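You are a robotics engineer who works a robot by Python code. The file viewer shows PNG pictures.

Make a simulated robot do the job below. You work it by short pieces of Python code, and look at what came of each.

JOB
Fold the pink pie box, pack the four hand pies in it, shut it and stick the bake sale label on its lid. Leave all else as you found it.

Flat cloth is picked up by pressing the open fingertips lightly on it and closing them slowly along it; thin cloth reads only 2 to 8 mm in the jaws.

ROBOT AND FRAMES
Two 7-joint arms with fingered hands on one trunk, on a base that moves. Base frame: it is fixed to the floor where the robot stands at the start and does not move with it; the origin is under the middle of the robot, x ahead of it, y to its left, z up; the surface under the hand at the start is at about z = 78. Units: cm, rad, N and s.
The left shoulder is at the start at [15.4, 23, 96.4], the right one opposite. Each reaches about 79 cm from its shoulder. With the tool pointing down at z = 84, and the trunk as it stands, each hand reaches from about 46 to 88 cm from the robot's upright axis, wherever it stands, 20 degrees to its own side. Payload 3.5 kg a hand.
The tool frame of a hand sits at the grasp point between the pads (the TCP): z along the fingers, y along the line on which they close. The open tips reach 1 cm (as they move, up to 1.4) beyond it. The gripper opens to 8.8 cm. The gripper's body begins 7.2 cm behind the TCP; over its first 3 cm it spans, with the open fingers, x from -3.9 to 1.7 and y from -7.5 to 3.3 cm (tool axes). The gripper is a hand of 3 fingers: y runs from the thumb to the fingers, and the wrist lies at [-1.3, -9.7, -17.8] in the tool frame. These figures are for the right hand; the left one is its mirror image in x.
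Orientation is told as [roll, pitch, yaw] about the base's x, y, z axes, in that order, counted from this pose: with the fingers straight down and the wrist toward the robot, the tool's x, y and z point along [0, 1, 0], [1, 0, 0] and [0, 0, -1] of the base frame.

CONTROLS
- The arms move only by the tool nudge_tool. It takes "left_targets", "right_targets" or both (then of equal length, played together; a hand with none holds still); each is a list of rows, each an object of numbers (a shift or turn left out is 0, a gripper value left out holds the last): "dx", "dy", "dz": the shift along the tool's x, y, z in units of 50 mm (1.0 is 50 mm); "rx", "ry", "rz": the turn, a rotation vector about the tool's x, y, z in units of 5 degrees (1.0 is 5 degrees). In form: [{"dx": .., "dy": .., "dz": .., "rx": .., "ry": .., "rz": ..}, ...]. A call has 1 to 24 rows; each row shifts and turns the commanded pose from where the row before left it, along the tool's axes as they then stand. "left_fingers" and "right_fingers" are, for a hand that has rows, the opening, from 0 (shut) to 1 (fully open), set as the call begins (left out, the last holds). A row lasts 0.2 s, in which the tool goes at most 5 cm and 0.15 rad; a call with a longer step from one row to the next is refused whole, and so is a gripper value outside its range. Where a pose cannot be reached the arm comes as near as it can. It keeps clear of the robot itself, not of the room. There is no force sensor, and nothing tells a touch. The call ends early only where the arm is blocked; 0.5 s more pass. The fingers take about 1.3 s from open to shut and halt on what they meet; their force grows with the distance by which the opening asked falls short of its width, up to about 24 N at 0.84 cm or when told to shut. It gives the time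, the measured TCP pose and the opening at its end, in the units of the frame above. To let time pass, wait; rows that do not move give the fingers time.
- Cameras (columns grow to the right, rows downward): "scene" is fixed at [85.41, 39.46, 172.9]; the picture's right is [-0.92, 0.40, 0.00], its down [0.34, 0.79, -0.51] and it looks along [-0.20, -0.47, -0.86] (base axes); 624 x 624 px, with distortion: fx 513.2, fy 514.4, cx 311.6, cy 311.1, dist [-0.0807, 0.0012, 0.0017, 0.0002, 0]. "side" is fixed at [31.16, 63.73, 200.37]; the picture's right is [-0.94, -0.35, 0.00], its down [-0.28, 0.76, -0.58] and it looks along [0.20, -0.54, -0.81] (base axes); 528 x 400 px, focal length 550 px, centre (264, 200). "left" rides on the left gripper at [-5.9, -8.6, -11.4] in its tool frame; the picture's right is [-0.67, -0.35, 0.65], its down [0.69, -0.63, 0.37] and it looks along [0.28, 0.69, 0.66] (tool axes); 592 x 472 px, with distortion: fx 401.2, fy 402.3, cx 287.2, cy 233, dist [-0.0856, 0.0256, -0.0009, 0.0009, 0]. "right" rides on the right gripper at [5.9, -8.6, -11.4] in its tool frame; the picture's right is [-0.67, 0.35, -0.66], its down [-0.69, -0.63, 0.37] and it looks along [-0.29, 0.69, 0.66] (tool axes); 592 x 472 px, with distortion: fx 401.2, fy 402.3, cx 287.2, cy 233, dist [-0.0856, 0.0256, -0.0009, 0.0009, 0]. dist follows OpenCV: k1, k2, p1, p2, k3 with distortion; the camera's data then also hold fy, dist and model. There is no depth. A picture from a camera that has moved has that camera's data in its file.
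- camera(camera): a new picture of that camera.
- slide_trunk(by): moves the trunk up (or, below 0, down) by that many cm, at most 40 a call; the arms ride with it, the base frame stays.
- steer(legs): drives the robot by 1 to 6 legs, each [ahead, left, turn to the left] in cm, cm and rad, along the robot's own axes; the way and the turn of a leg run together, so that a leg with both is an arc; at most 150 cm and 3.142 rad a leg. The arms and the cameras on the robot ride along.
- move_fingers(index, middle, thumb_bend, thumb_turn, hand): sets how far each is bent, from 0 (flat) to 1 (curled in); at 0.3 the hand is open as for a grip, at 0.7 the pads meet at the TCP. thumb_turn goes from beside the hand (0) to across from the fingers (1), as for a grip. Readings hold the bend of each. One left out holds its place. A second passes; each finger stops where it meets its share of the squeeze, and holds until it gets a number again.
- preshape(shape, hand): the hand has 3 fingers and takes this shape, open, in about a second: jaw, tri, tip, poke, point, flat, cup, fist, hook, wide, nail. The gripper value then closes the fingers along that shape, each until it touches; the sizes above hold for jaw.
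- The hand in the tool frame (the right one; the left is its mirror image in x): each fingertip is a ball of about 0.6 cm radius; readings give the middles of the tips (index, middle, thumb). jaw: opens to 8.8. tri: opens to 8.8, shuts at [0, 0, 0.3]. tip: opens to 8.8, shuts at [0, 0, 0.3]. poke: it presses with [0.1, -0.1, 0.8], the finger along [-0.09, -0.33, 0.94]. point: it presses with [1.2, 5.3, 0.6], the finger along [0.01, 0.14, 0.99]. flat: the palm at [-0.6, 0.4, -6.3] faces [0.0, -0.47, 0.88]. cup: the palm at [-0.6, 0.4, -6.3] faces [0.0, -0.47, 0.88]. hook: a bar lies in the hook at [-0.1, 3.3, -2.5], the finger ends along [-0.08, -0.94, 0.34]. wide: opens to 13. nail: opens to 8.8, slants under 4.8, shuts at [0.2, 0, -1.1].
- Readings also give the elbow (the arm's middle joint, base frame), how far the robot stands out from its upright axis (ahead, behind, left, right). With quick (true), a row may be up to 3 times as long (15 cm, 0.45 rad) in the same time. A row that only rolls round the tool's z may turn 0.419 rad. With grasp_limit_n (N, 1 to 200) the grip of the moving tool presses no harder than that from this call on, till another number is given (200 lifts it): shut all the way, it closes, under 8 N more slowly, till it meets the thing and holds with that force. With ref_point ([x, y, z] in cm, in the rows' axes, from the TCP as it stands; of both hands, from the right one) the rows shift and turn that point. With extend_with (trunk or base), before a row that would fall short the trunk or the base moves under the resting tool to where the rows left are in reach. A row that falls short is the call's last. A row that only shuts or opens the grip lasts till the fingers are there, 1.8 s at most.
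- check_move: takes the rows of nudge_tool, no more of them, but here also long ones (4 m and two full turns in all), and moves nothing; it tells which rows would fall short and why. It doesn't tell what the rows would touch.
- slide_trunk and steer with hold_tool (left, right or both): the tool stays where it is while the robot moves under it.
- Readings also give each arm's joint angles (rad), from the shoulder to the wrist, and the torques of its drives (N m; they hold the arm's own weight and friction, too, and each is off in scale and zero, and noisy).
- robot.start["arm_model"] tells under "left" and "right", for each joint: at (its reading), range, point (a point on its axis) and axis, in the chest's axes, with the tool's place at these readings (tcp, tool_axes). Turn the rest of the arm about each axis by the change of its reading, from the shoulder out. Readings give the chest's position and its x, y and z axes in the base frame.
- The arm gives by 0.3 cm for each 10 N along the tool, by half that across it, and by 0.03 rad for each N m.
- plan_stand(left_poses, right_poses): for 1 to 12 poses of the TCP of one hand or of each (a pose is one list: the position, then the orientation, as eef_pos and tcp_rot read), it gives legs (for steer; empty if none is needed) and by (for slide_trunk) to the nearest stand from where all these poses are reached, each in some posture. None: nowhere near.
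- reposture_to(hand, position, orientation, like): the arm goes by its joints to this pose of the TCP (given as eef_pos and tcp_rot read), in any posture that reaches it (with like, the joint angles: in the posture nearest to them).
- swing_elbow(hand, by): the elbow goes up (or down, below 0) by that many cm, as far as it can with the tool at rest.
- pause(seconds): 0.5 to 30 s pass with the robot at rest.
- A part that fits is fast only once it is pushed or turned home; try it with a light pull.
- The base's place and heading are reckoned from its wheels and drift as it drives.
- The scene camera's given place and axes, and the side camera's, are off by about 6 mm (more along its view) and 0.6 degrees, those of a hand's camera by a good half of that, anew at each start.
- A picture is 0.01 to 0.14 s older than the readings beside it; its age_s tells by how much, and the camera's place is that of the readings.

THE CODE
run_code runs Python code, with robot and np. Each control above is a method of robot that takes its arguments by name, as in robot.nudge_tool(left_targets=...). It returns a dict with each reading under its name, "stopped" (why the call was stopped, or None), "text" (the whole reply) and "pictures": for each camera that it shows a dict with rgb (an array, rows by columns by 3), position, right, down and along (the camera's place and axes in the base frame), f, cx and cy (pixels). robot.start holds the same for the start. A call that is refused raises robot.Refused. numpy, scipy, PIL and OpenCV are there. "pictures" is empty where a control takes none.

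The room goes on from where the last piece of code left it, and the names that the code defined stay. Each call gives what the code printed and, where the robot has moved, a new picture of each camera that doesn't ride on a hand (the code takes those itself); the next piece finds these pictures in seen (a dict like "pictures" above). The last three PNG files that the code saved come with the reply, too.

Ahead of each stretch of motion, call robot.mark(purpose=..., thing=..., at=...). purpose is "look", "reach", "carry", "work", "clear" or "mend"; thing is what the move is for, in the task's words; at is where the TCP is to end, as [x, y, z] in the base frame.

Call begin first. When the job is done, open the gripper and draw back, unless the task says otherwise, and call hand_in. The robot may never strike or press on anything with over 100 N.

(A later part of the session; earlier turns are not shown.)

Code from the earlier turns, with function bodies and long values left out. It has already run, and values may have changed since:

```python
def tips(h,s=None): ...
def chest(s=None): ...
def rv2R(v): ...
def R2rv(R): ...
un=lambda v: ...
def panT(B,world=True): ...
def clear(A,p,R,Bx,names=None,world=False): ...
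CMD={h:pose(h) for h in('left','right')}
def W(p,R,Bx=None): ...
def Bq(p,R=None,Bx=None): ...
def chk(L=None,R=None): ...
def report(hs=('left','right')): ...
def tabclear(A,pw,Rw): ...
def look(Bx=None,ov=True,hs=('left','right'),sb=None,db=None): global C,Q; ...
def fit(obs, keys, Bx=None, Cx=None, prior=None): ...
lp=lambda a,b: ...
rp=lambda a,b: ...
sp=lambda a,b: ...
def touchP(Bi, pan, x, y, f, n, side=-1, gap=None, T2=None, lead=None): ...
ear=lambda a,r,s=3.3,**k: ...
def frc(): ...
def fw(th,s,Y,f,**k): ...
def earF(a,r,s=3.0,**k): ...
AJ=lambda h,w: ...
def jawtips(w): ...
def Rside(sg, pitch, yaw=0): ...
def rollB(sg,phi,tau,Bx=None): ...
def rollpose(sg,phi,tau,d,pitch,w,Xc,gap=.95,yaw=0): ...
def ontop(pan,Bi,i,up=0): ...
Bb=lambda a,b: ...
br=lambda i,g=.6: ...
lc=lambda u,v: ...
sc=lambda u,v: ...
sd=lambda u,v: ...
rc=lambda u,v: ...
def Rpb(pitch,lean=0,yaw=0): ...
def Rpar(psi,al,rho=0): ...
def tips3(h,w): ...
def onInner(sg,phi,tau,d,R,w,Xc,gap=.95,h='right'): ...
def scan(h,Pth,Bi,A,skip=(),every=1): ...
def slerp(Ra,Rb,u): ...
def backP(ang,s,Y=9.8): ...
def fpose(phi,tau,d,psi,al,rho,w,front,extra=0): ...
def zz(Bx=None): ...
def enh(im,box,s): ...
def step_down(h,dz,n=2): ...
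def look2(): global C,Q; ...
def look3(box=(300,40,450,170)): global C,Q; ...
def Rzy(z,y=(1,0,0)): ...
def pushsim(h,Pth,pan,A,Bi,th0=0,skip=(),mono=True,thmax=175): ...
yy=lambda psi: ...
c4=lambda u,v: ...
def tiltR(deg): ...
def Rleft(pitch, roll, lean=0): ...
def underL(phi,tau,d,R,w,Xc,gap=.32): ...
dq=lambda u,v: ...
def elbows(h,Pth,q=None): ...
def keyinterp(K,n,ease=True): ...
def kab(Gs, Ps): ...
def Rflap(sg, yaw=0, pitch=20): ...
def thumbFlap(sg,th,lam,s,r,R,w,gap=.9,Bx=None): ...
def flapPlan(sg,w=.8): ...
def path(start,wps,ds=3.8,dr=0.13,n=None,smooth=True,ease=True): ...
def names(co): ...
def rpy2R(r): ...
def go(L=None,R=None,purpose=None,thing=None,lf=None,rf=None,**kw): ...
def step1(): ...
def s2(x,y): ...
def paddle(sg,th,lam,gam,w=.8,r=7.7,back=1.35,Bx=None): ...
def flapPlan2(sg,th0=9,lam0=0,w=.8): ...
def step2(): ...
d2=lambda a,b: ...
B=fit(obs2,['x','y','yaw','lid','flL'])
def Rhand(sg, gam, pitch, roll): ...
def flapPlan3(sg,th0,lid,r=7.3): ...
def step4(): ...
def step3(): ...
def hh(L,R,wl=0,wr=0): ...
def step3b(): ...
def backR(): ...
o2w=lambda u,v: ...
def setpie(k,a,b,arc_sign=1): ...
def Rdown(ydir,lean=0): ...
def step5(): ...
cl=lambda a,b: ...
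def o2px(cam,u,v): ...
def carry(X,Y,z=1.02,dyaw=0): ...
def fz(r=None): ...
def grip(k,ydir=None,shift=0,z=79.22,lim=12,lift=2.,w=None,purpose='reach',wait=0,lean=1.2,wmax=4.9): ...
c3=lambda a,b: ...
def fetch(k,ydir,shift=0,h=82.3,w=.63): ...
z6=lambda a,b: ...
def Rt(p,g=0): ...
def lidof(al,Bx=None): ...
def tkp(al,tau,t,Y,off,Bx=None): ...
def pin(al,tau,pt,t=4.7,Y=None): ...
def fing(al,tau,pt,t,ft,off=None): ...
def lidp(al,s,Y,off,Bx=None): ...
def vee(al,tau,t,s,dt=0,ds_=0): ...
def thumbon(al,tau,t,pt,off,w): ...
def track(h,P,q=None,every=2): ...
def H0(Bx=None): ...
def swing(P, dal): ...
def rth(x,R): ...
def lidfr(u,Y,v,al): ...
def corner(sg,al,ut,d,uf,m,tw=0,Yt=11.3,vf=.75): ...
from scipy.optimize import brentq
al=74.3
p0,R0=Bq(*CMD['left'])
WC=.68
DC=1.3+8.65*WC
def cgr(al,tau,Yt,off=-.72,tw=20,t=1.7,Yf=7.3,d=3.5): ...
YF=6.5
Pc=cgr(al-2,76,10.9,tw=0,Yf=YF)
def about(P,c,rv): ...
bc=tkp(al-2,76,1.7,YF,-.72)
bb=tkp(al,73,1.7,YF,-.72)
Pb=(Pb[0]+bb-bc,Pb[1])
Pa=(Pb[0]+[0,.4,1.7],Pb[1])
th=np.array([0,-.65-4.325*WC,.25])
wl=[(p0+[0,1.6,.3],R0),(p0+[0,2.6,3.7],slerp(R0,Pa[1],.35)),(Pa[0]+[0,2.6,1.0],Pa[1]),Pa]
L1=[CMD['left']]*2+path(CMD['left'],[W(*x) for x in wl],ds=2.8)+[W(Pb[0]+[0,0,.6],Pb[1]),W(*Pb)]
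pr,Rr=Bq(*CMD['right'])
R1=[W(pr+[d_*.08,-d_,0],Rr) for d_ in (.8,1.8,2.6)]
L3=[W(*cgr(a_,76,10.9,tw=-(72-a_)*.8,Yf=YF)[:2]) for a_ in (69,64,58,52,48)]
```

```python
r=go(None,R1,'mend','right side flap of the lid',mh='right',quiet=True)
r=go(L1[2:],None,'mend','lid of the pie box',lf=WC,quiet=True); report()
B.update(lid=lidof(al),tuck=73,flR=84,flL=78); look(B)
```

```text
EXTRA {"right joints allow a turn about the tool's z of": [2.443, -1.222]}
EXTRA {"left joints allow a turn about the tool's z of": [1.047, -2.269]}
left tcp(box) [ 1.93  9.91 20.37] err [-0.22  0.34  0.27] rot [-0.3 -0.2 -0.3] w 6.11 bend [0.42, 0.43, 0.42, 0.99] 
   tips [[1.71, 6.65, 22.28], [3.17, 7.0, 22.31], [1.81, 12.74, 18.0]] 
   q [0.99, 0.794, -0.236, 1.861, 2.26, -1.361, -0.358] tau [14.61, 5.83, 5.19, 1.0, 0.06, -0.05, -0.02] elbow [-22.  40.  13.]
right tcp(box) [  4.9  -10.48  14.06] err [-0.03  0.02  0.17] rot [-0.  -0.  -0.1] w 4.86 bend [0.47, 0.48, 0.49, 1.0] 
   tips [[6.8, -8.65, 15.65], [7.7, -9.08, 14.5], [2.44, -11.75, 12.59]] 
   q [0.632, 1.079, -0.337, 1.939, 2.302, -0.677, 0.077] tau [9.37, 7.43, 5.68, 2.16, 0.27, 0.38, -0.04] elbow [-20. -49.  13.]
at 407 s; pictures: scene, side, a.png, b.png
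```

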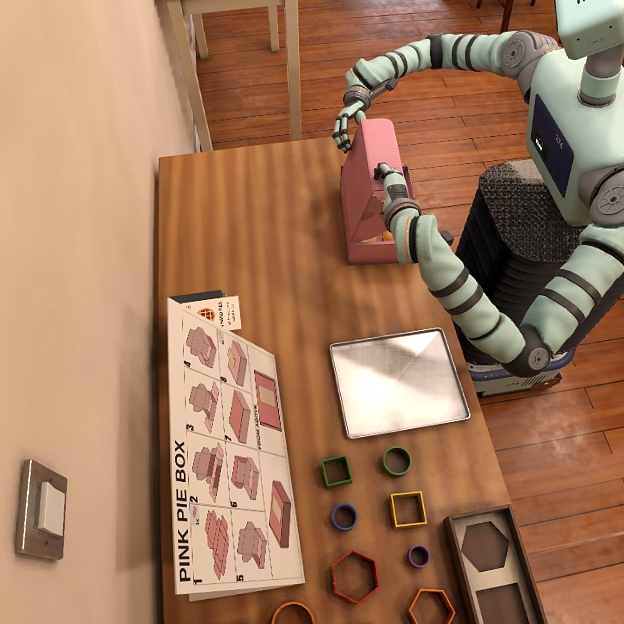

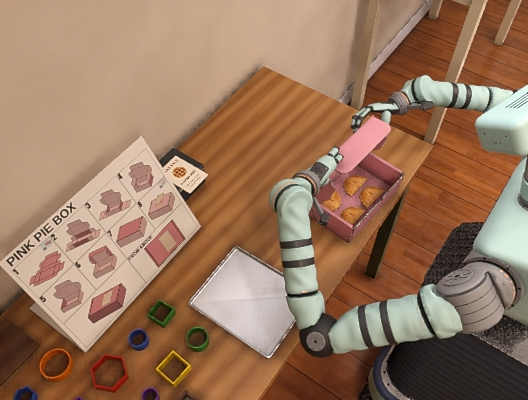

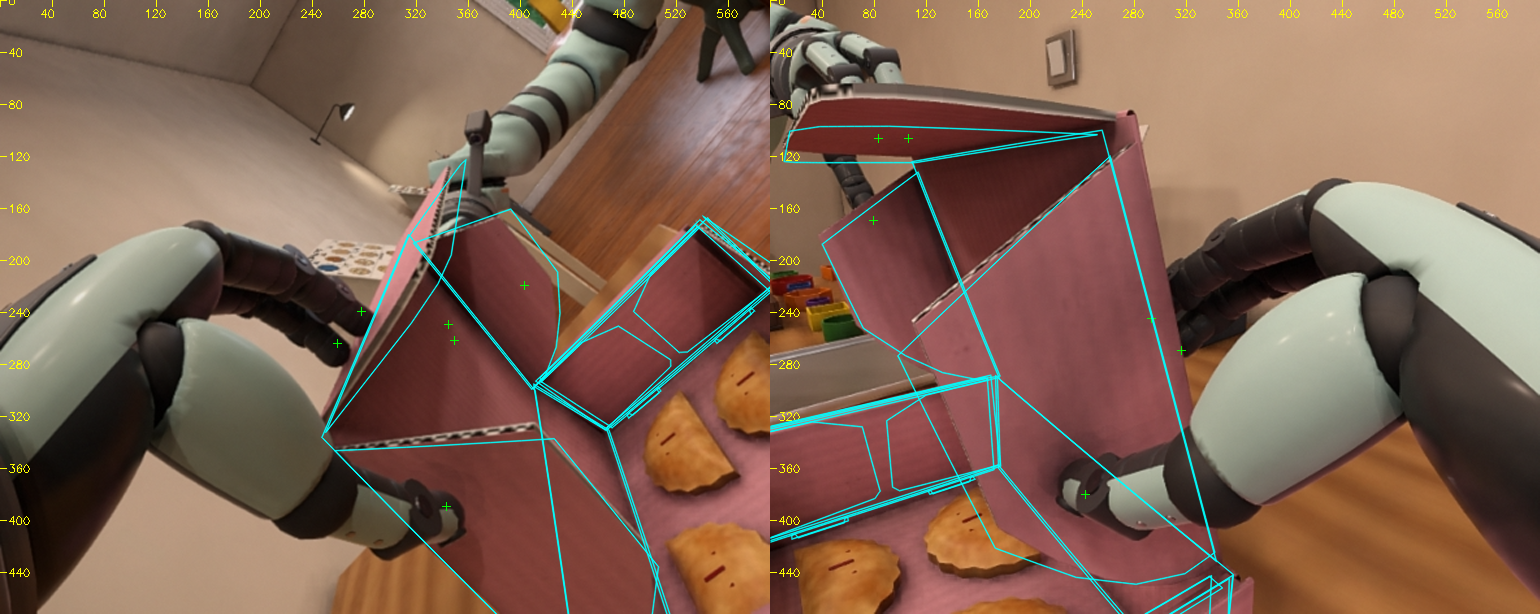

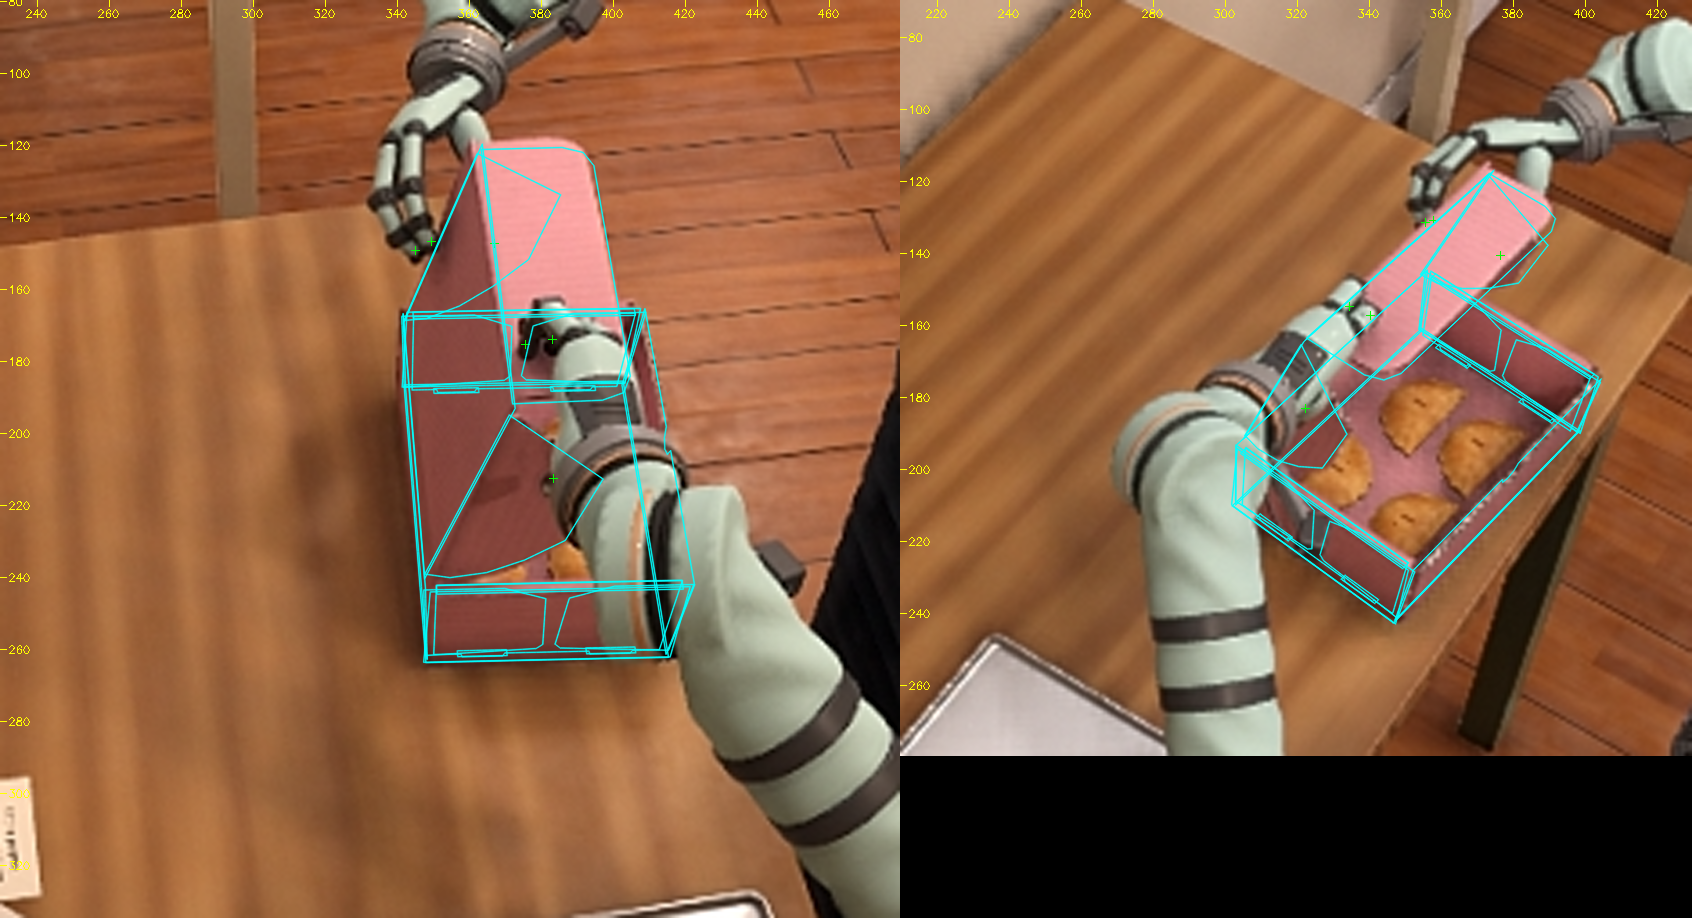

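```python
obs=[('scene','base',7.62,11.8,sp(425,660)),('scene','lid',29.6,-10.65,sp(475,140)),('scene','tuck',35.6,-9.7,sp(583,145)),('scene','front',-14.78,-11.5,sp(635,306)),('scene','back',14.7,-11.5,sp(403,311)),
('side','front',-14.78,-11.5,d2(1596,370)),('side','base',-7.62,11.8,d2(1394,620)),('side','lid',29.6,-10.65,d2(1488,163)),
('left','lid',29.6,10.65,lp(326,436)),('left','flL',26.8,17,lp(538,426)),('left','flR',26.8,-17,lp(502,216)),('left','base',7.5,-10.9,lp(604,428),0),('left','tuck',35.6,-9.7,lp(448,170)),
('right','lid',29.6,-10.65,rp(1131,113)),('right','flR',26.8,-17,rp(914,322)),('right','flL',26.8,17,rp(824,232))]
B2=fit(obs,['x','y','yaw','lid','tuck','flL','flR']); al=180-B2['back']-B2['lid']; print('alpha',al)
B.update(B2); T=panT(B)['lid']
for h in ('left','right'): print(h,'in lid frame',((tips(h)-T[:3,3])@T[:3,:3]-[14.7,0,0]).round(2).tolist())
T=panT(B)['tuck']; print('left in tuck',((tips('left')-T[:3,3])@T[:3,:3]-[29.6,0,0]).round(2).tolist())
T=panT(B)['flR']; print('right thumb in flap',((tips('right')[2]-T[:3,3])@T[:3,:3]).round(2).tolist())
T=panT(B)['flL']; print('left thumb in flap',((tips('left')[2]-T[:3,3])@T[:3,:3]).round(2).tolist())
```

```text
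{'x': np.float64(39.82), 'y': np.float64(-28.17), 'yaw': np.float64(-21.4), 'lid': np.float64(18.62), 'tuck': np.float64(72.69), 'flL': np.float64(80.05), 'flR': np.float64(101.95)} res [-0.  -0.2 -2.2 -0.6 -5.1 -0.8  3.4 -1.3 -3.4 -0.4  3.3  2.2  1.3 -0.3
  0.5 -0.3 -4.1  0.2  1.5  0.4  0.6  1.3  0.8  2.1  1.5 -1.5 -0.3  4.7
 -2.2  0.6  0.6  3.5]
alpha 75.37842648350887
left in lid frame [[16.45, 6.98, 2.3], [16.12, 7.32, 0.87], [12.27, 13.07, 3.21]]
right in lid frame [[8.8, -8.37, -0.8], [7.46, -8.81, -1.37], [6.95, -11.42, 4.23]]
left in tuck [[2.75, 6.98, -0.87], [1.29, 7.32, -0.97], [2.38, 13.07, 3.4]]
right thumb in flap [21.65, -14.73, -1.75]
left thumb in flap [26.97, 14.33, -1.91]
at 407 s; pictures: none, as the robot has not moved
```

```python
pc,Rc0=Bq(*CMD['left']); fpt=pc+Rc0@np.array([.2,.65+4.325*WC,.28])
Lr=[]
for u in (.3,.65,1):
    P=about((pc,Rc0),fpt,[np.radians(-20*u),0,0]); Lr.append(swing(W(P[0]+[0,-.17*u,-.15*u],P[1]),-1.5*u))
pr,Rr=Bq(*CMD['right']); Rr1=[swing(W(pr+[0,.15*u,0],Rr),-1.5*u) for u in (.3,.65,1)]
ds=(-2.5,-6,-9.5,-13,-16)
Ls=[swing(Lr[-1],d_) for d_ in ds]; Rs=[swing(Rr1[-1],d_) for d_ in ds]
f1=fz()
r=go(Lr,Rr1,'work','side flaps of the lid',quiet=True)
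T=panT(dict(B,lid=lidof(al-1.5)))['lid']; tl=((tips('left')-T[:3,3])@T[:3,:3]-[14.7,0,0]); print(tl.round(2).tolist())
if tl[2,1]<11.55:
    r=go(Ls,Rs,'work','lid of the pie box',quiet=True); B.update(lid=lidof(al-17.5),flL=90,flR=90)
report(); print(f1-fz()); look(B)
```

```text
EXTRA {"left joints allow a turn about the tool's z of": [1.222, -2.443], "right joints allow a turn about the tool's z of": [0.349, -1.222]}
[[16.22, 7.01, 2.38], [15.95, 7.28, 1.06], [10.66, 11.1, 3.63]]
EXTRA {"left joints allow a turn about the tool's z of": [3.491, -2.443], "right joints allow a turn about the tool's z of": [0.349, -1.222]}
left tcp(box) [-1.4   9.37 16.89] err [-0.17  0.46  0.23] rot [-0.  -0.2  0.1] w 6.0 bend [0.41, 0.42, 0.44, 0.99] 
   tips [[-2.59, 6.89, 19.65], [-1.3, 7.26, 20.03], [-0.6, 11.09, 13.92]] 
   q [0.632, 0.483, -0.023, 1.96, 2.318, -1.335, -0.874] tau [11.7, 5.29, 2.92, 1.35, -0.12, -0.24, -0.04] elbow [-28.  36.   2.]
right tcp(box) [  2.7  -10.31  12.77] err [-0.07 -0.26  0.23] rot [ 0.1  0.  -0.1] w 4.88 bend [0.47, 0.48, 0.5, 1.0] 
   tips [[4.05, -8.5, 14.87], [5.24, -8.94, 14.03], [0.8, -11.54, 10.57]] 
   q [0.476, 0.951, -0.208, 2.021, 2.213, -0.67, -0.222] tau [8.16, 7.19, 4.97, 2.82, 0.32, 0.31, 0.01] elbow [-24. -47.   9.]
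3.0778242890425798
at 410 s; pictures: scene, side, a.png, b.png
```

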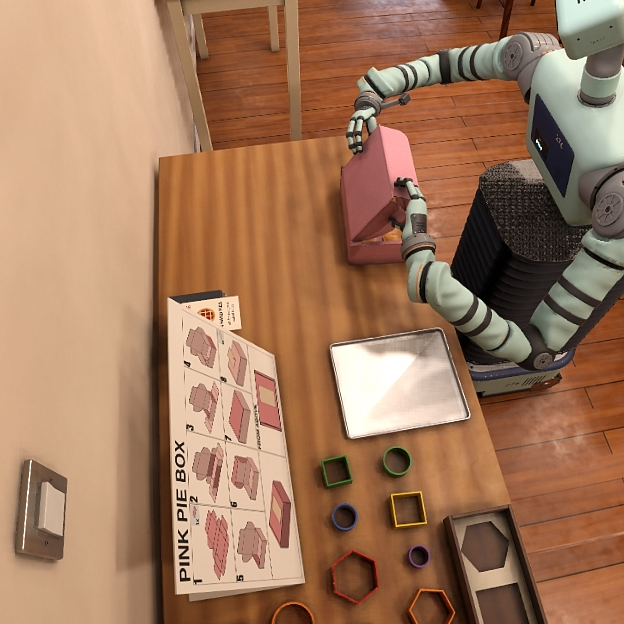

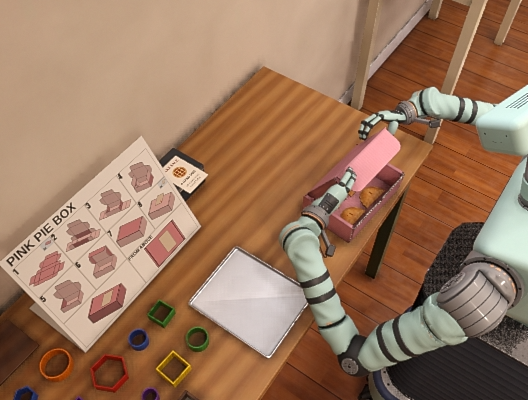

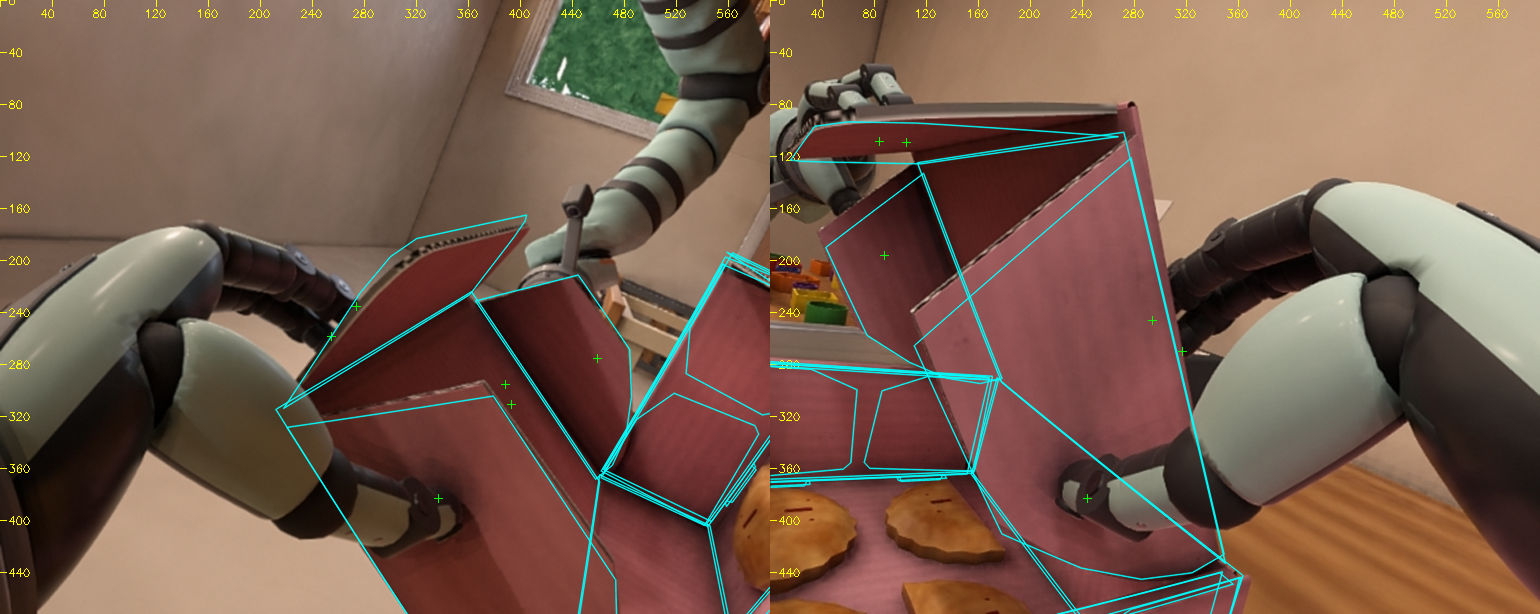

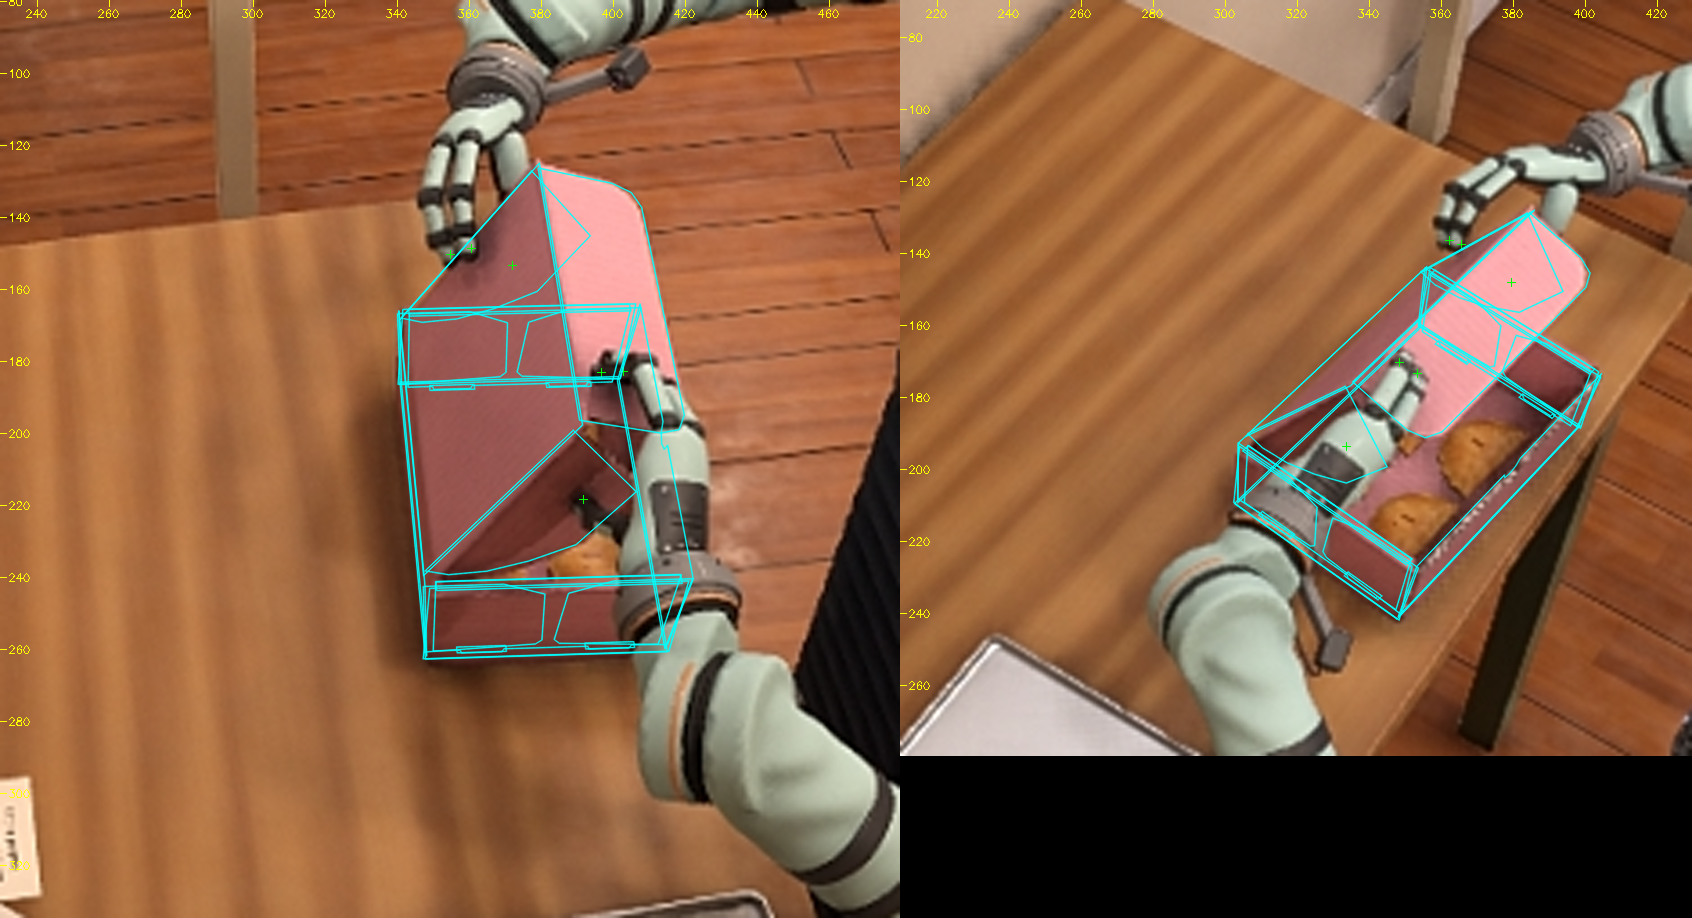

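```python
ds=(-2.5,-6,-9.5,-12)
Ls=[swing(CMD['left'],d_) for d_ in ds]; Rs=[swing(CMD['right'],d_) for d_ in ds]
print(tabclear(AJ('left',WC),*Ls[-1]),elbows('left',Ls[-1:]),elbows('right',Rs[-1:]))
r=go(Ls,Rs,'work','lid of the pie box',quiet=True); B.update(lid=lidof(46),tuck=76)
report(); print(f1-fz()); look(B)
```

```text
(7.42, 43) [(78.7, 82.1)] [(83.8, 85.1)]
EXTRA {"left joints allow a turn about the tool's z of": [3.316, -1.745], "right joints allow a turn about the tool's z of": [0.349, -1.571]}
left tcp(box) [-3.31  9.26 14.68] err [-0.26  0.35  0.18] rot [-0.3 -0.1  0. ] w 6.12 bend [0.41, 0.41, 0.44, 0.99] 
   tips [[-5.03, 6.79, 17.15], [-3.78, 7.03, 17.84], [-1.91, 10.97, 11.93]] 
   q [0.525, 0.407, 0.01, 2.005, 2.344, -1.414, -1.108] tau [10.51, 4.87, 2.47, 1.67, -0.28, -0.16, 0.05] elbow [-31.  34.   0.]
right tcp(box) [  1.69 -10.24  11.61] err [-0.03 -0.18  0.31] rot [-0.   0.  -0.2] w 5.1 bend [0.47, 0.48, 0.46, 0.99] 
   tips [[2.58, -8.42, 13.94], [3.92, -8.87, 13.37], [0.12, -11.43, 8.97]] 
   q [0.386, 0.826, -0.133, 2.049, 2.196, -0.726, -0.461] tau [7.42, 7.03, 4.23, 3.58, 0.37, 0.34, 0.03] elbow [-26. -46.   6.]
3.398105362209428
at 411 s; pictures: scene, side, a.png, b.png
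```

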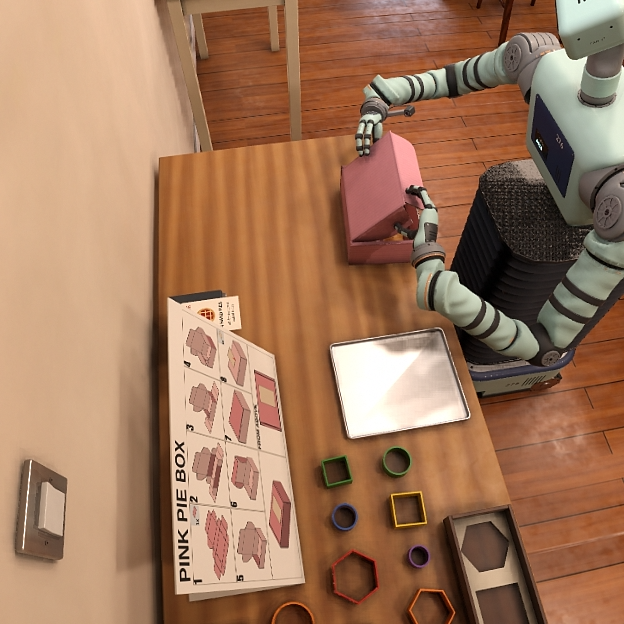

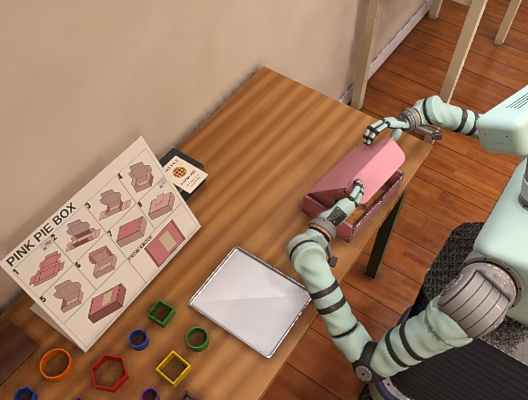

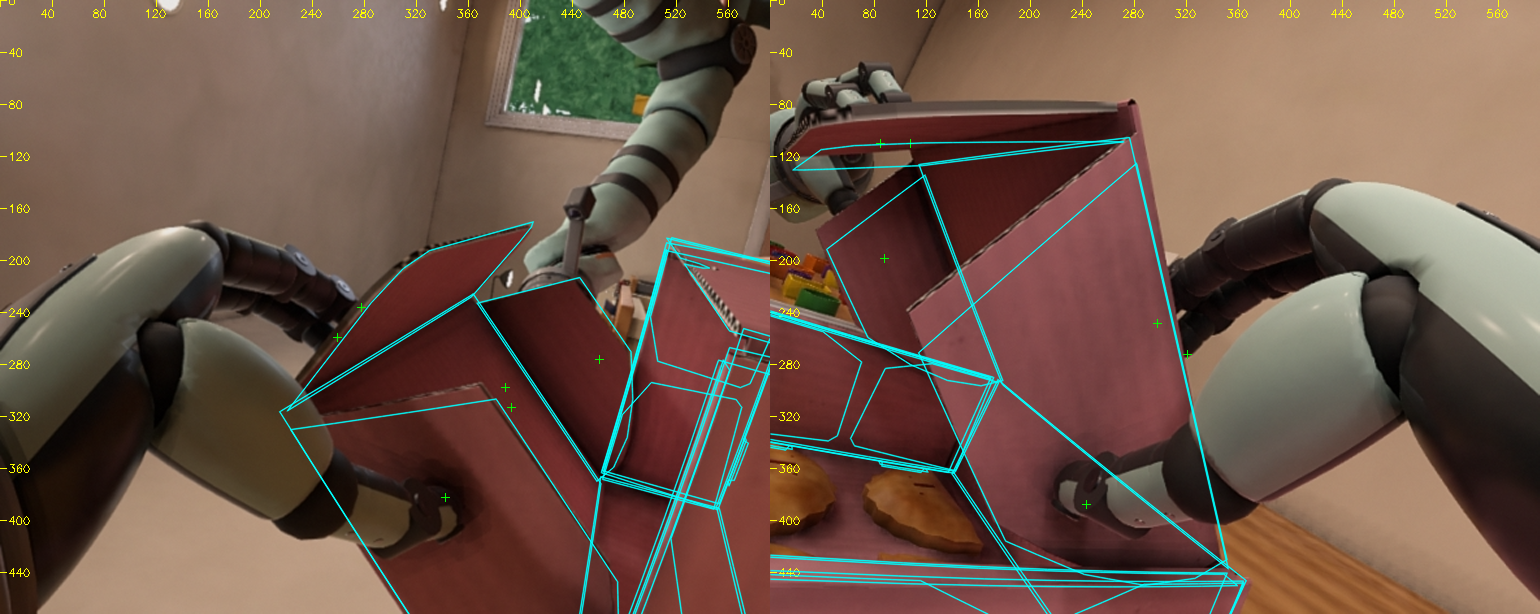

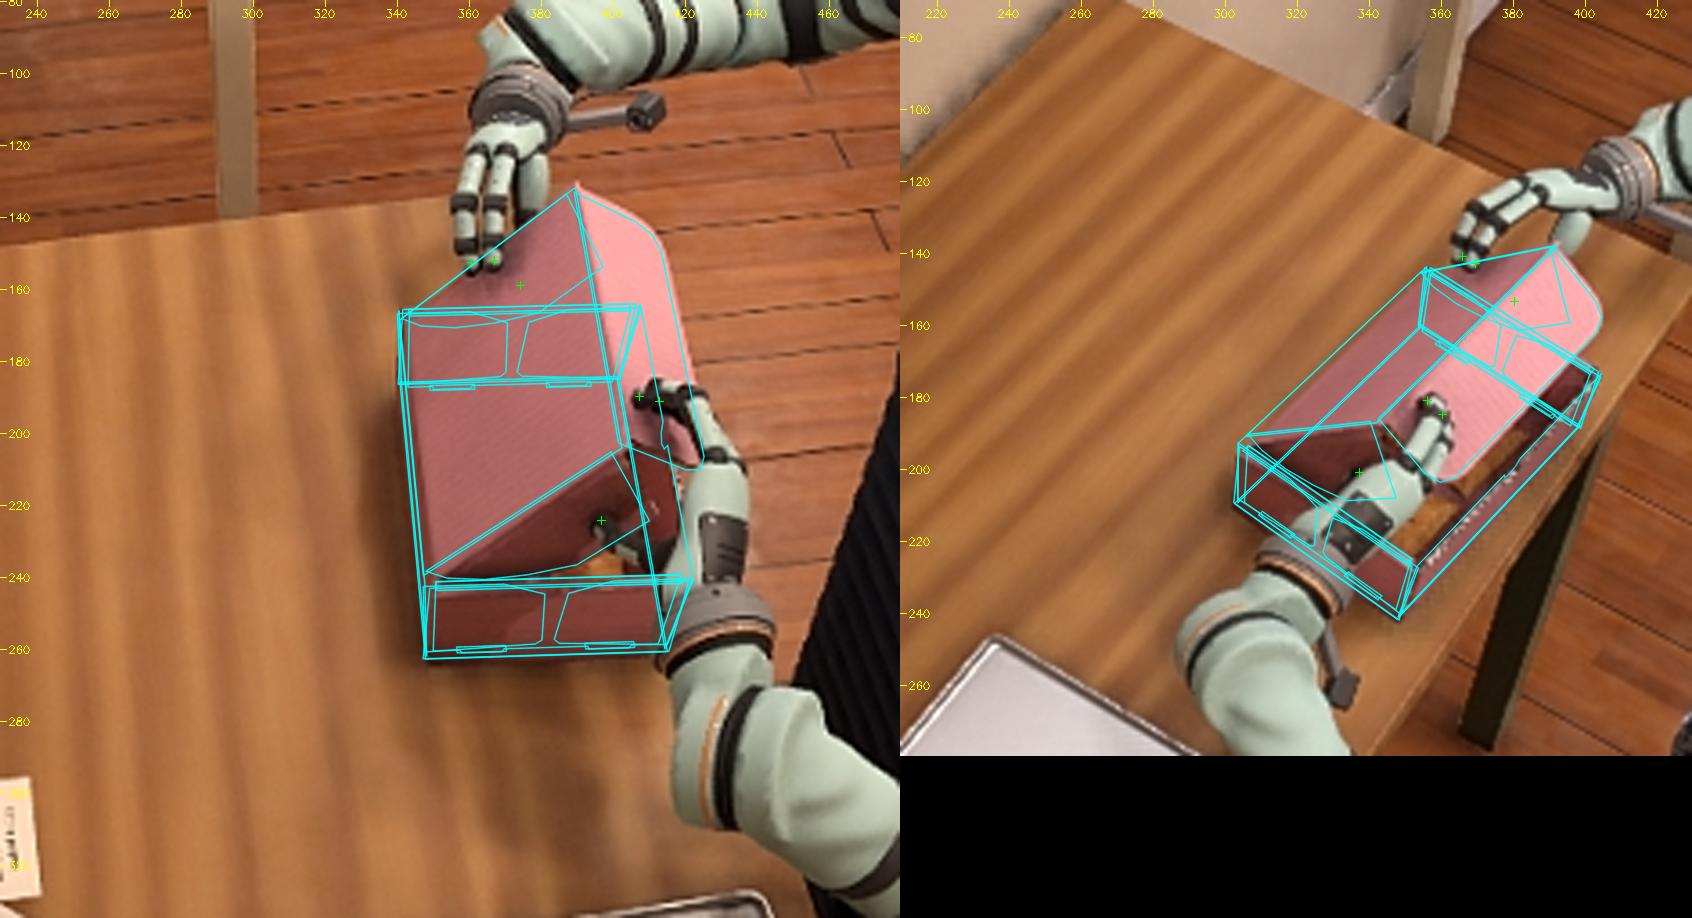

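```python
al=46.5; B.update(lid=lidof(al),tuck=75); YV=0; DU=.35
def vee(al,tau,t,s,dt=0,ds_=0,Bx=None):
    u_=un(lidfr(1,0,0,al)-lidfr(0,0,0,al))*DU
    a=tkp(al,tau,t,YV,-.75+dt)+u_; b=lidp(al,s,YV,-.75+ds_)+u_; d=b-a; D=np.linalg.norm(d); pt=np.degrees(np.arctan2(d[0],d[2])); R=Rt(pt)
    return (a+b)/2-R[:,2]*.25,R,pt,(D-1.3)/8.65
for k in [(45.5,80,3.5,2.0),(44,85,3.5,2.0),(35,104,3.5,2.0),(19,105,3.5,2.0)]:
    p,R,pt,w=vee(*k); print(k,p.round(1),round(pt,1),round(w,3))
pV,RV,ptV,wV=vee(45,81,3.5,2.0,.1,.05); cor=np.array([0,.15,-.22])
pr,Rr=Bq(*CMD['right'])
wl=[(pr+[.5,-2.2,1.0],Rr),(pr+[.3,-2.2,6.5],slerp(Rr,RV,.3)),(np.array([-2.2,-6.5,21.5]),slerp(Rr,RV,.75)),(pV-RV[:,2]*4.2+[0,-.6,0],RV),(pV-RV[:,2]*1.6+cor,RV)]
R1=path(CMD['right'],[W(*x) for x in wl],ds=3.3,dr=.14)+[W(pV-RV[:,2]*.6+cor,RV),W(pV+cor,RV)]
scan('right',R1,B,AJ('right',wV))
print(hh([CMD['left']],R1,WC,wV))
R9=[W(*vee(*k)[:2]) for k in [(40,95,3.5,2),(33,105,3.5,2),(26,105,3.5,2),(19,105,3.5,2)]]
q=track('right',R1+R9,every=4); chk(None,R1+R9);
```

```text
(45.5, 80, 3.5, 2.0) [-3.3  0.  16.9] 84.7 0.444
(44, 85, 3.5, 2.0) [-3.5  0.  16.4] 79.9 0.432
(35, 104, 3.5, 2.0) [-4.4  0.  14.1] 58.0 0.378
(19, 105, 3.5, 2.0) [-5.9  0.  10.4] 41.3 0.374
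0 [  2.1 -11.8  11.9] [('lid', (0.19, 11)), ('flR', (0.26, 11))] tab 9.07 ik 0.0 [ 0.4  0.8 -0.1  2.   2.2 -0.8 -0.5]
1 [  2.2 -12.3  13.7] [('lid', (1.47, 11)), ('flR', (1.47, 11))] tab 11.35 ik 0.0 [ 0.4  0.9 -0.1  2.1  2.1 -0.7 -0.2]
2 [  2.1 -12.3  15.7] [('flR', (1.94, 35)), ('lid', (2.03, 35))] tab 13.5 ik 0.0 [ 0.4  1.  -0.1  2.2  1.7 -0.7  0.2]
3 [  2.1 -12.3  17.4] [('lid', (1.94, 35)), ('flR', (1.94, 35))] tab 15.4 ik 0.0 [ 0.5  1.  -0.   2.3  1.5 -0.8  0.6]
4 [  1.8 -12.1  18.6] [('lid', (1.86, 35)), ('flR', (1.86, 35))] tab 16.74 ik 0.0 [ 0.6  1.1 -0.1  2.4  1.3 -1.   0.9]
5 [  0.9 -11.2  19.7] [('lid', (1.13, 35)), ('flR', (1.16, 35))] tab 18.0 ik 0.0 [ 0.7  1.1 -0.1  2.5  1.3 -1.3  1.3]
6 [-0.2 -9.8 20.6] [('lid', (1.01, 35)), ('tuck', (1.04, 35))] tab 19.09 ik 0.0 [ 0.9  1.1 -0.3  2.5  1.3 -1.6  1.6]
7 [-1.4 -8.1 21.3] [('lid', (2.2, 35)), ('tuck', (2.2, 35))] tab 19.89 ik 0.1 [ 1.   0.5 -0.1  2.5  1.7 -2.6  1.9]
8 [-2.2 -6.4 21.5] [('tuck', (3.0, 35)), ('lid', (3.08, 35))] tab 20.27 ik 0.0 [ 1.3  0.8 -0.5  2.5  1.8 -2.5  2.3]
9 [-3.1 -3.9 21.4] [('lid', (3.4, 23)), ('tuck', (3.4, 23))] tab 20.31 ik 0.0 [ 1.6  0.9 -0.9  2.4  1.9 -2.4  2.6]
10 [-3.8 -1.4 21.1] [('lid', (2.8, 23)), ('tuck', (2.8, 23))] tab 20.14 ik 0.0 [ 2.   0.9 -1.2  2.3  2.  -2.3  2.7]
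11 [-3.7 -0.1 19.4] [('lid', (1.21, 23)), ('tuck', (1.21, 23))] tab 18.54 ik 0.0 [ 2.1  0.8 -1.4  2.2  1.9 -2.1  2.7]
12 [-3.6  0.2 18.1] [('lid', (0.3, 11)), ('tuck', (0.41, 11))] tab 17.16 ik 0.0 [ 2.2  0.8 -1.5  2.2  1.9 -2.   2.7]
13 [-3.4  0.1 17.1] [('lid', (-0.3, 11)), ('tuck', (0.03, 35))] tab 16.17 ik 0.0 [ 2.2  0.8 -1.5  2.3  1.8 -1.9  2.7]
14 [-3.4  0.1 16.5] [('lid', (-0.65, 11)), ('tuck', (-0.53, 35))] tab 15.58 ik 0.0 [ 2.2  0.8 -1.6  2.3  1.8 -1.9  2.7]
[17.4, 17.6, 17.5, 17.6, 17.5, 16.7, 15.4, 13.8, 12.2, 9.9, 7.5, 5.8, 5.4, 5.3, 5.3]
   0 [  2.1 -11.8  11.9] e 0.0 [ 0.4  0.8 -0.1  2.   2.2 -0.8 -0.5] elbow [-26. -45.   6.]
   4 [  1.8 -12.1  18.6] e 0.0 [ 0.6  1.1 -0.1  2.4  1.3 -1.   0.9] elbow [-22. -49.  14.]
   8 [-2.2 -6.4 21.5] e 0.0 [ 1.3  0.8 -0.5  2.5  1.8 -2.5  2.3] elbow [ -8. -37.  20.]
   12 [-3.6  0.2 18.1] e 0.0 [ 2.2  0.8 -1.5  2.2  1.9 -2.   2.7] elbow [ -7. -28.  41.]
   16 [-4.7 -0.  13.6] e 2.0 [ 1.5  0.6 -1.3  2.5  1.4 -2.9  3. ] elbow [ -5. -29.  21.]
   18 [-5.9  0.  10.4] e 0.0 [ 0.9  0.3 -1.2  2.3  0.1 -2.6  2.1] elbow [-17. -26.   3.]
right hand would fall short: row 8, 9, 10, 17, 18, 19 (row 8: joint 4 at its end (1 is at the shoulder); short by 2.1 cm and 0.122 rad; another posture of the arm reaches the last pose; with extend_with the robot looks for a place from which the rows are in reach)
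right fingertips at the last pose, as now bent (base frame): [[36.6, -26.5, 91.1], [36.0, -27.7, 91.1], [32.6, -25.4, 86.4]]
at 411 s; pictures: scene, side
```

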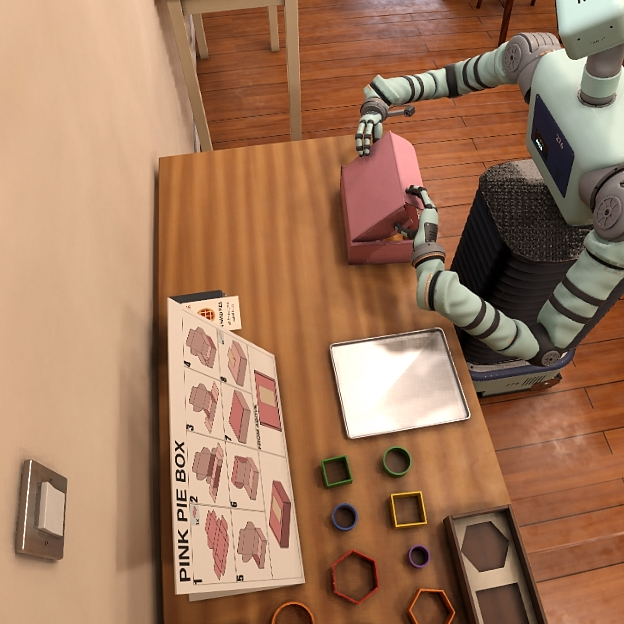

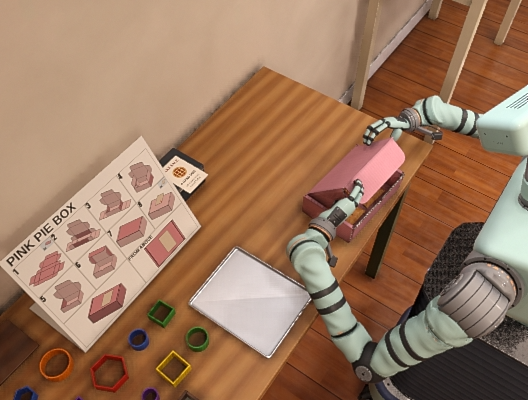

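```python
def rvee(al,tau,t,s,g=0,dt=0,ds_=0):
    p,R,pt,w=vee(al,tau,t,s,dt,ds_); y=-R[:,1]; z=R[:,2]*np.cos(np.radians(g))+np.array([0,1,0])*np.sin(np.radians(g))
    return p+R[:,2]*.25-z*.25,np.c_[np.cross(y,z),y,z],pt,w
print(Bq(chest()[0]).round(0))
for g in (0,20,40):
    pV,RV,ptV,wV=rvee(45,81,3.5,2.0,g,.1,.05)
    print(g,'turn',np.degrees(R2rv(RV@Rr.T)).round(0))
    wl=[(pr+[.8,-2.6,1.2],Rr),(pr+[1,-3.2,7],slerp(Rr,RV,.3)),(np.array([-1.2,-8,22]),slerp(Rr,RV,.75)),(pV-RV[:,2]*4.2+[0,-.6,0],RV),(pV-RV[:,2]*1.6+cor,RV)]
    R1=path(CMD['right'],[W(*x) for x in wl],ds=3.3,dr=.14)+[W(pV-RV[:,2]*.6+cor,RV),W(pV+cor,RV)]
    R9=[W(*rvee(*k,g)[:2]) for k in [(40,95,3.5,2),(33,105,3.5,2),(26,105,3.5,2),(19,105,3.5,2)]]
    q=track('right',R1+R9,every=4); chk(None,R1+R9);
```

```text
[-43.  -2.  27.]
0 turn [-46. -61. 107.]
   0 [  2.2 -11.7  11.9] e 0.0 [ 0.4  0.8 -0.1  2.   2.2 -0.8 -0.5] elbow [-26. -45.   6.]
   4 [  2.7 -13.2  17. ] e 0.0 [ 0.7  0.7  0.1  1.8  2.5 -1.6 -0.3] elbow [-18. -41.   8.]
   8 [  2.  -12.6  20. ] e 0.0 [ 1.   0.7 -0.1  1.6  2.9 -2.2 -0.2] elbow [-11. -38.  14.]
   12 [-0.6 -9.3 21.9] e 1.6 [ 1.3  0.9 -0.4  1.7  2.9 -2.1 -0.5] elbow [ -8. -37.  21.]
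   16 [-3.1 -2.9 21.6] e 1.6 [ 1.7  0.8 -0.9  1.7  2.9 -2.1 -0.7] elbow [ -5. -31.  30.]
   20 [-3.4  0.1 17.1] e 0.7 [ 1.8  0.7 -1.1  1.6  2.9 -2.2 -0.9] elbow [ -4. -27.  31.]
   24 [-5.4  0.  12. ] e 0.0 [ 1.8  0.7 -1.3  2.   2.2 -1.9 -0.7] elbow [ -4. -27.  32.]
   25 [-5.9  0.  10.4] e 0.0 [ 1.8  0.7 -1.3  2.1  2.1 -1.9 -0.5] elbow [ -4. -26.  32.]
right hand would fall short: row 10, 11, 12, 13, 14, 15, 16, 17, 18, 19, 20, 21, 22 (row 10: joint 5 at its end (1 is at the shoulder); short by 1.1 cm and 0.122 rad; another posture of the arm reaches the last pose; with extend_with the robot looks for a place from which the rows are in reach)
right fingertips at the last pose, as now bent (base frame): [[32.4, -25.9, 86.5], [33.0, -24.6, 86.5], [36.5, -26.9, 91.2]]
20 turn [-33. -78.  94.]
   0 [  2.3 -11.8  12. ] e 0.0 [ 0.4  0.8 -0.1  2.   2.2 -0.8 -0.5] elbow [-26. -45.   6.]
   4 [  2.7 -13.2  17.2] e 0.0 [ 0.7  0.7  0.1  1.8  2.5 -1.6 -0.4] elbow [-19. -41.   7.]
   8 [  1.7 -12.2  20.3] e 0.0 [ 1.   0.7  0.   1.6  2.8 -2.1 -0.4] elbow [-12. -38.  12.]
   12 [-1.  -8.5 22. ] e 0.9 [ 1.2  0.8 -0.3  1.7  2.9 -2.1 -0.7] elbow [ -9. -37.  18.]
   16 [-3.6 -2.8 20.9] e 0.6 [ 1.6  0.8 -0.8  1.7  2.9 -2.1 -1. ] elbow [ -6. -34.  27.]
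   20 [-3.4  0.1 16.5] e 0.0 [ 1.6  0.7 -0.9  1.7  2.8 -2.1 -1.1] elbow [ -5. -31.  26.]
   24 [-5.9 -0.1 10.3] e 0.0 [ 1.5  0.8 -1.   2.3  1.9 -1.9 -0.9] elbow [ -6. -32.  24.]
right hand would fall short: row 10, 11, 12, 13, 14, 15, 16, 17, 18, 19, 20 (row 10: joint 5 at its end (1 is at the shoulder); short by 0.5 cm and 0.052 rad; another posture of the arm reaches the last pose; with extend_with the robot looks for a place from which the rows are in reach)
right fingertips at the last pose, as now bent (base frame): [[32.6, -25.9, 86.3], [32.8, -24.5, 86.7], [36.5, -26.9, 91.2]]
40 turn [-19. -93.  80.]
   0 [  2.2 -11.8  11.9] e 0.0 [ 0.4  0.8 -0.1  2.   2.2 -0.8 -0.5] elbow [-26. -45.   6.]
   4 [  2.7 -13.2  17.2] e 0.0 [ 0.6  0.6  0.1  1.8  2.5 -1.5 -0.5] elbow [-20. -40.   5.]
   8 [  1.8 -12.1  20.3] e 0.0 [ 0.9  0.6  0.1  1.7  2.8 -2.  -0.5] elbow [-14. -36.   9.]
   12 [-1.  -8.4 22. ] e 0.3 [ 1.1  0.7 -0.1  1.7  2.9 -2.1 -0.8] elbow [-10. -37.  14.]
   16 [-3.5 -4.1 20.2] e 0.0 [ 1.3  0.8 -0.5  1.8  2.9 -2.1 -1.2] elbow [ -8. -36.  20.]
   20 [-3.4 -0.  16.4] e 0.0 [ 1.3  0.7 -0.6  1.8  2.7 -2.  -1.3] elbow [ -7. -34.  19.]
   24 [-5.8 -0.2 10.3] e 0.0 [ 1.1  0.7 -0.7  2.3  1.8 -1.9 -1.4] elbow [-10. -36.  14.]
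right hand would fall short: row 12, 13, 14, 15, 16, 17 (row 12: joint 5 at its end (1 is at the shoulder); short by 0.9 cm and 0.087 rad; another posture of the arm reaches the last pose; with extend_with the robot looks for a place from which the rows are in reach)
right fingertips at the last pose, as now bent (base frame): [[32.7, -25.8, 86.3], [32.5, -24.6, 87.0], [36.5, -26.9, 91.2]]
at 411 s; pictures: scene, side
```

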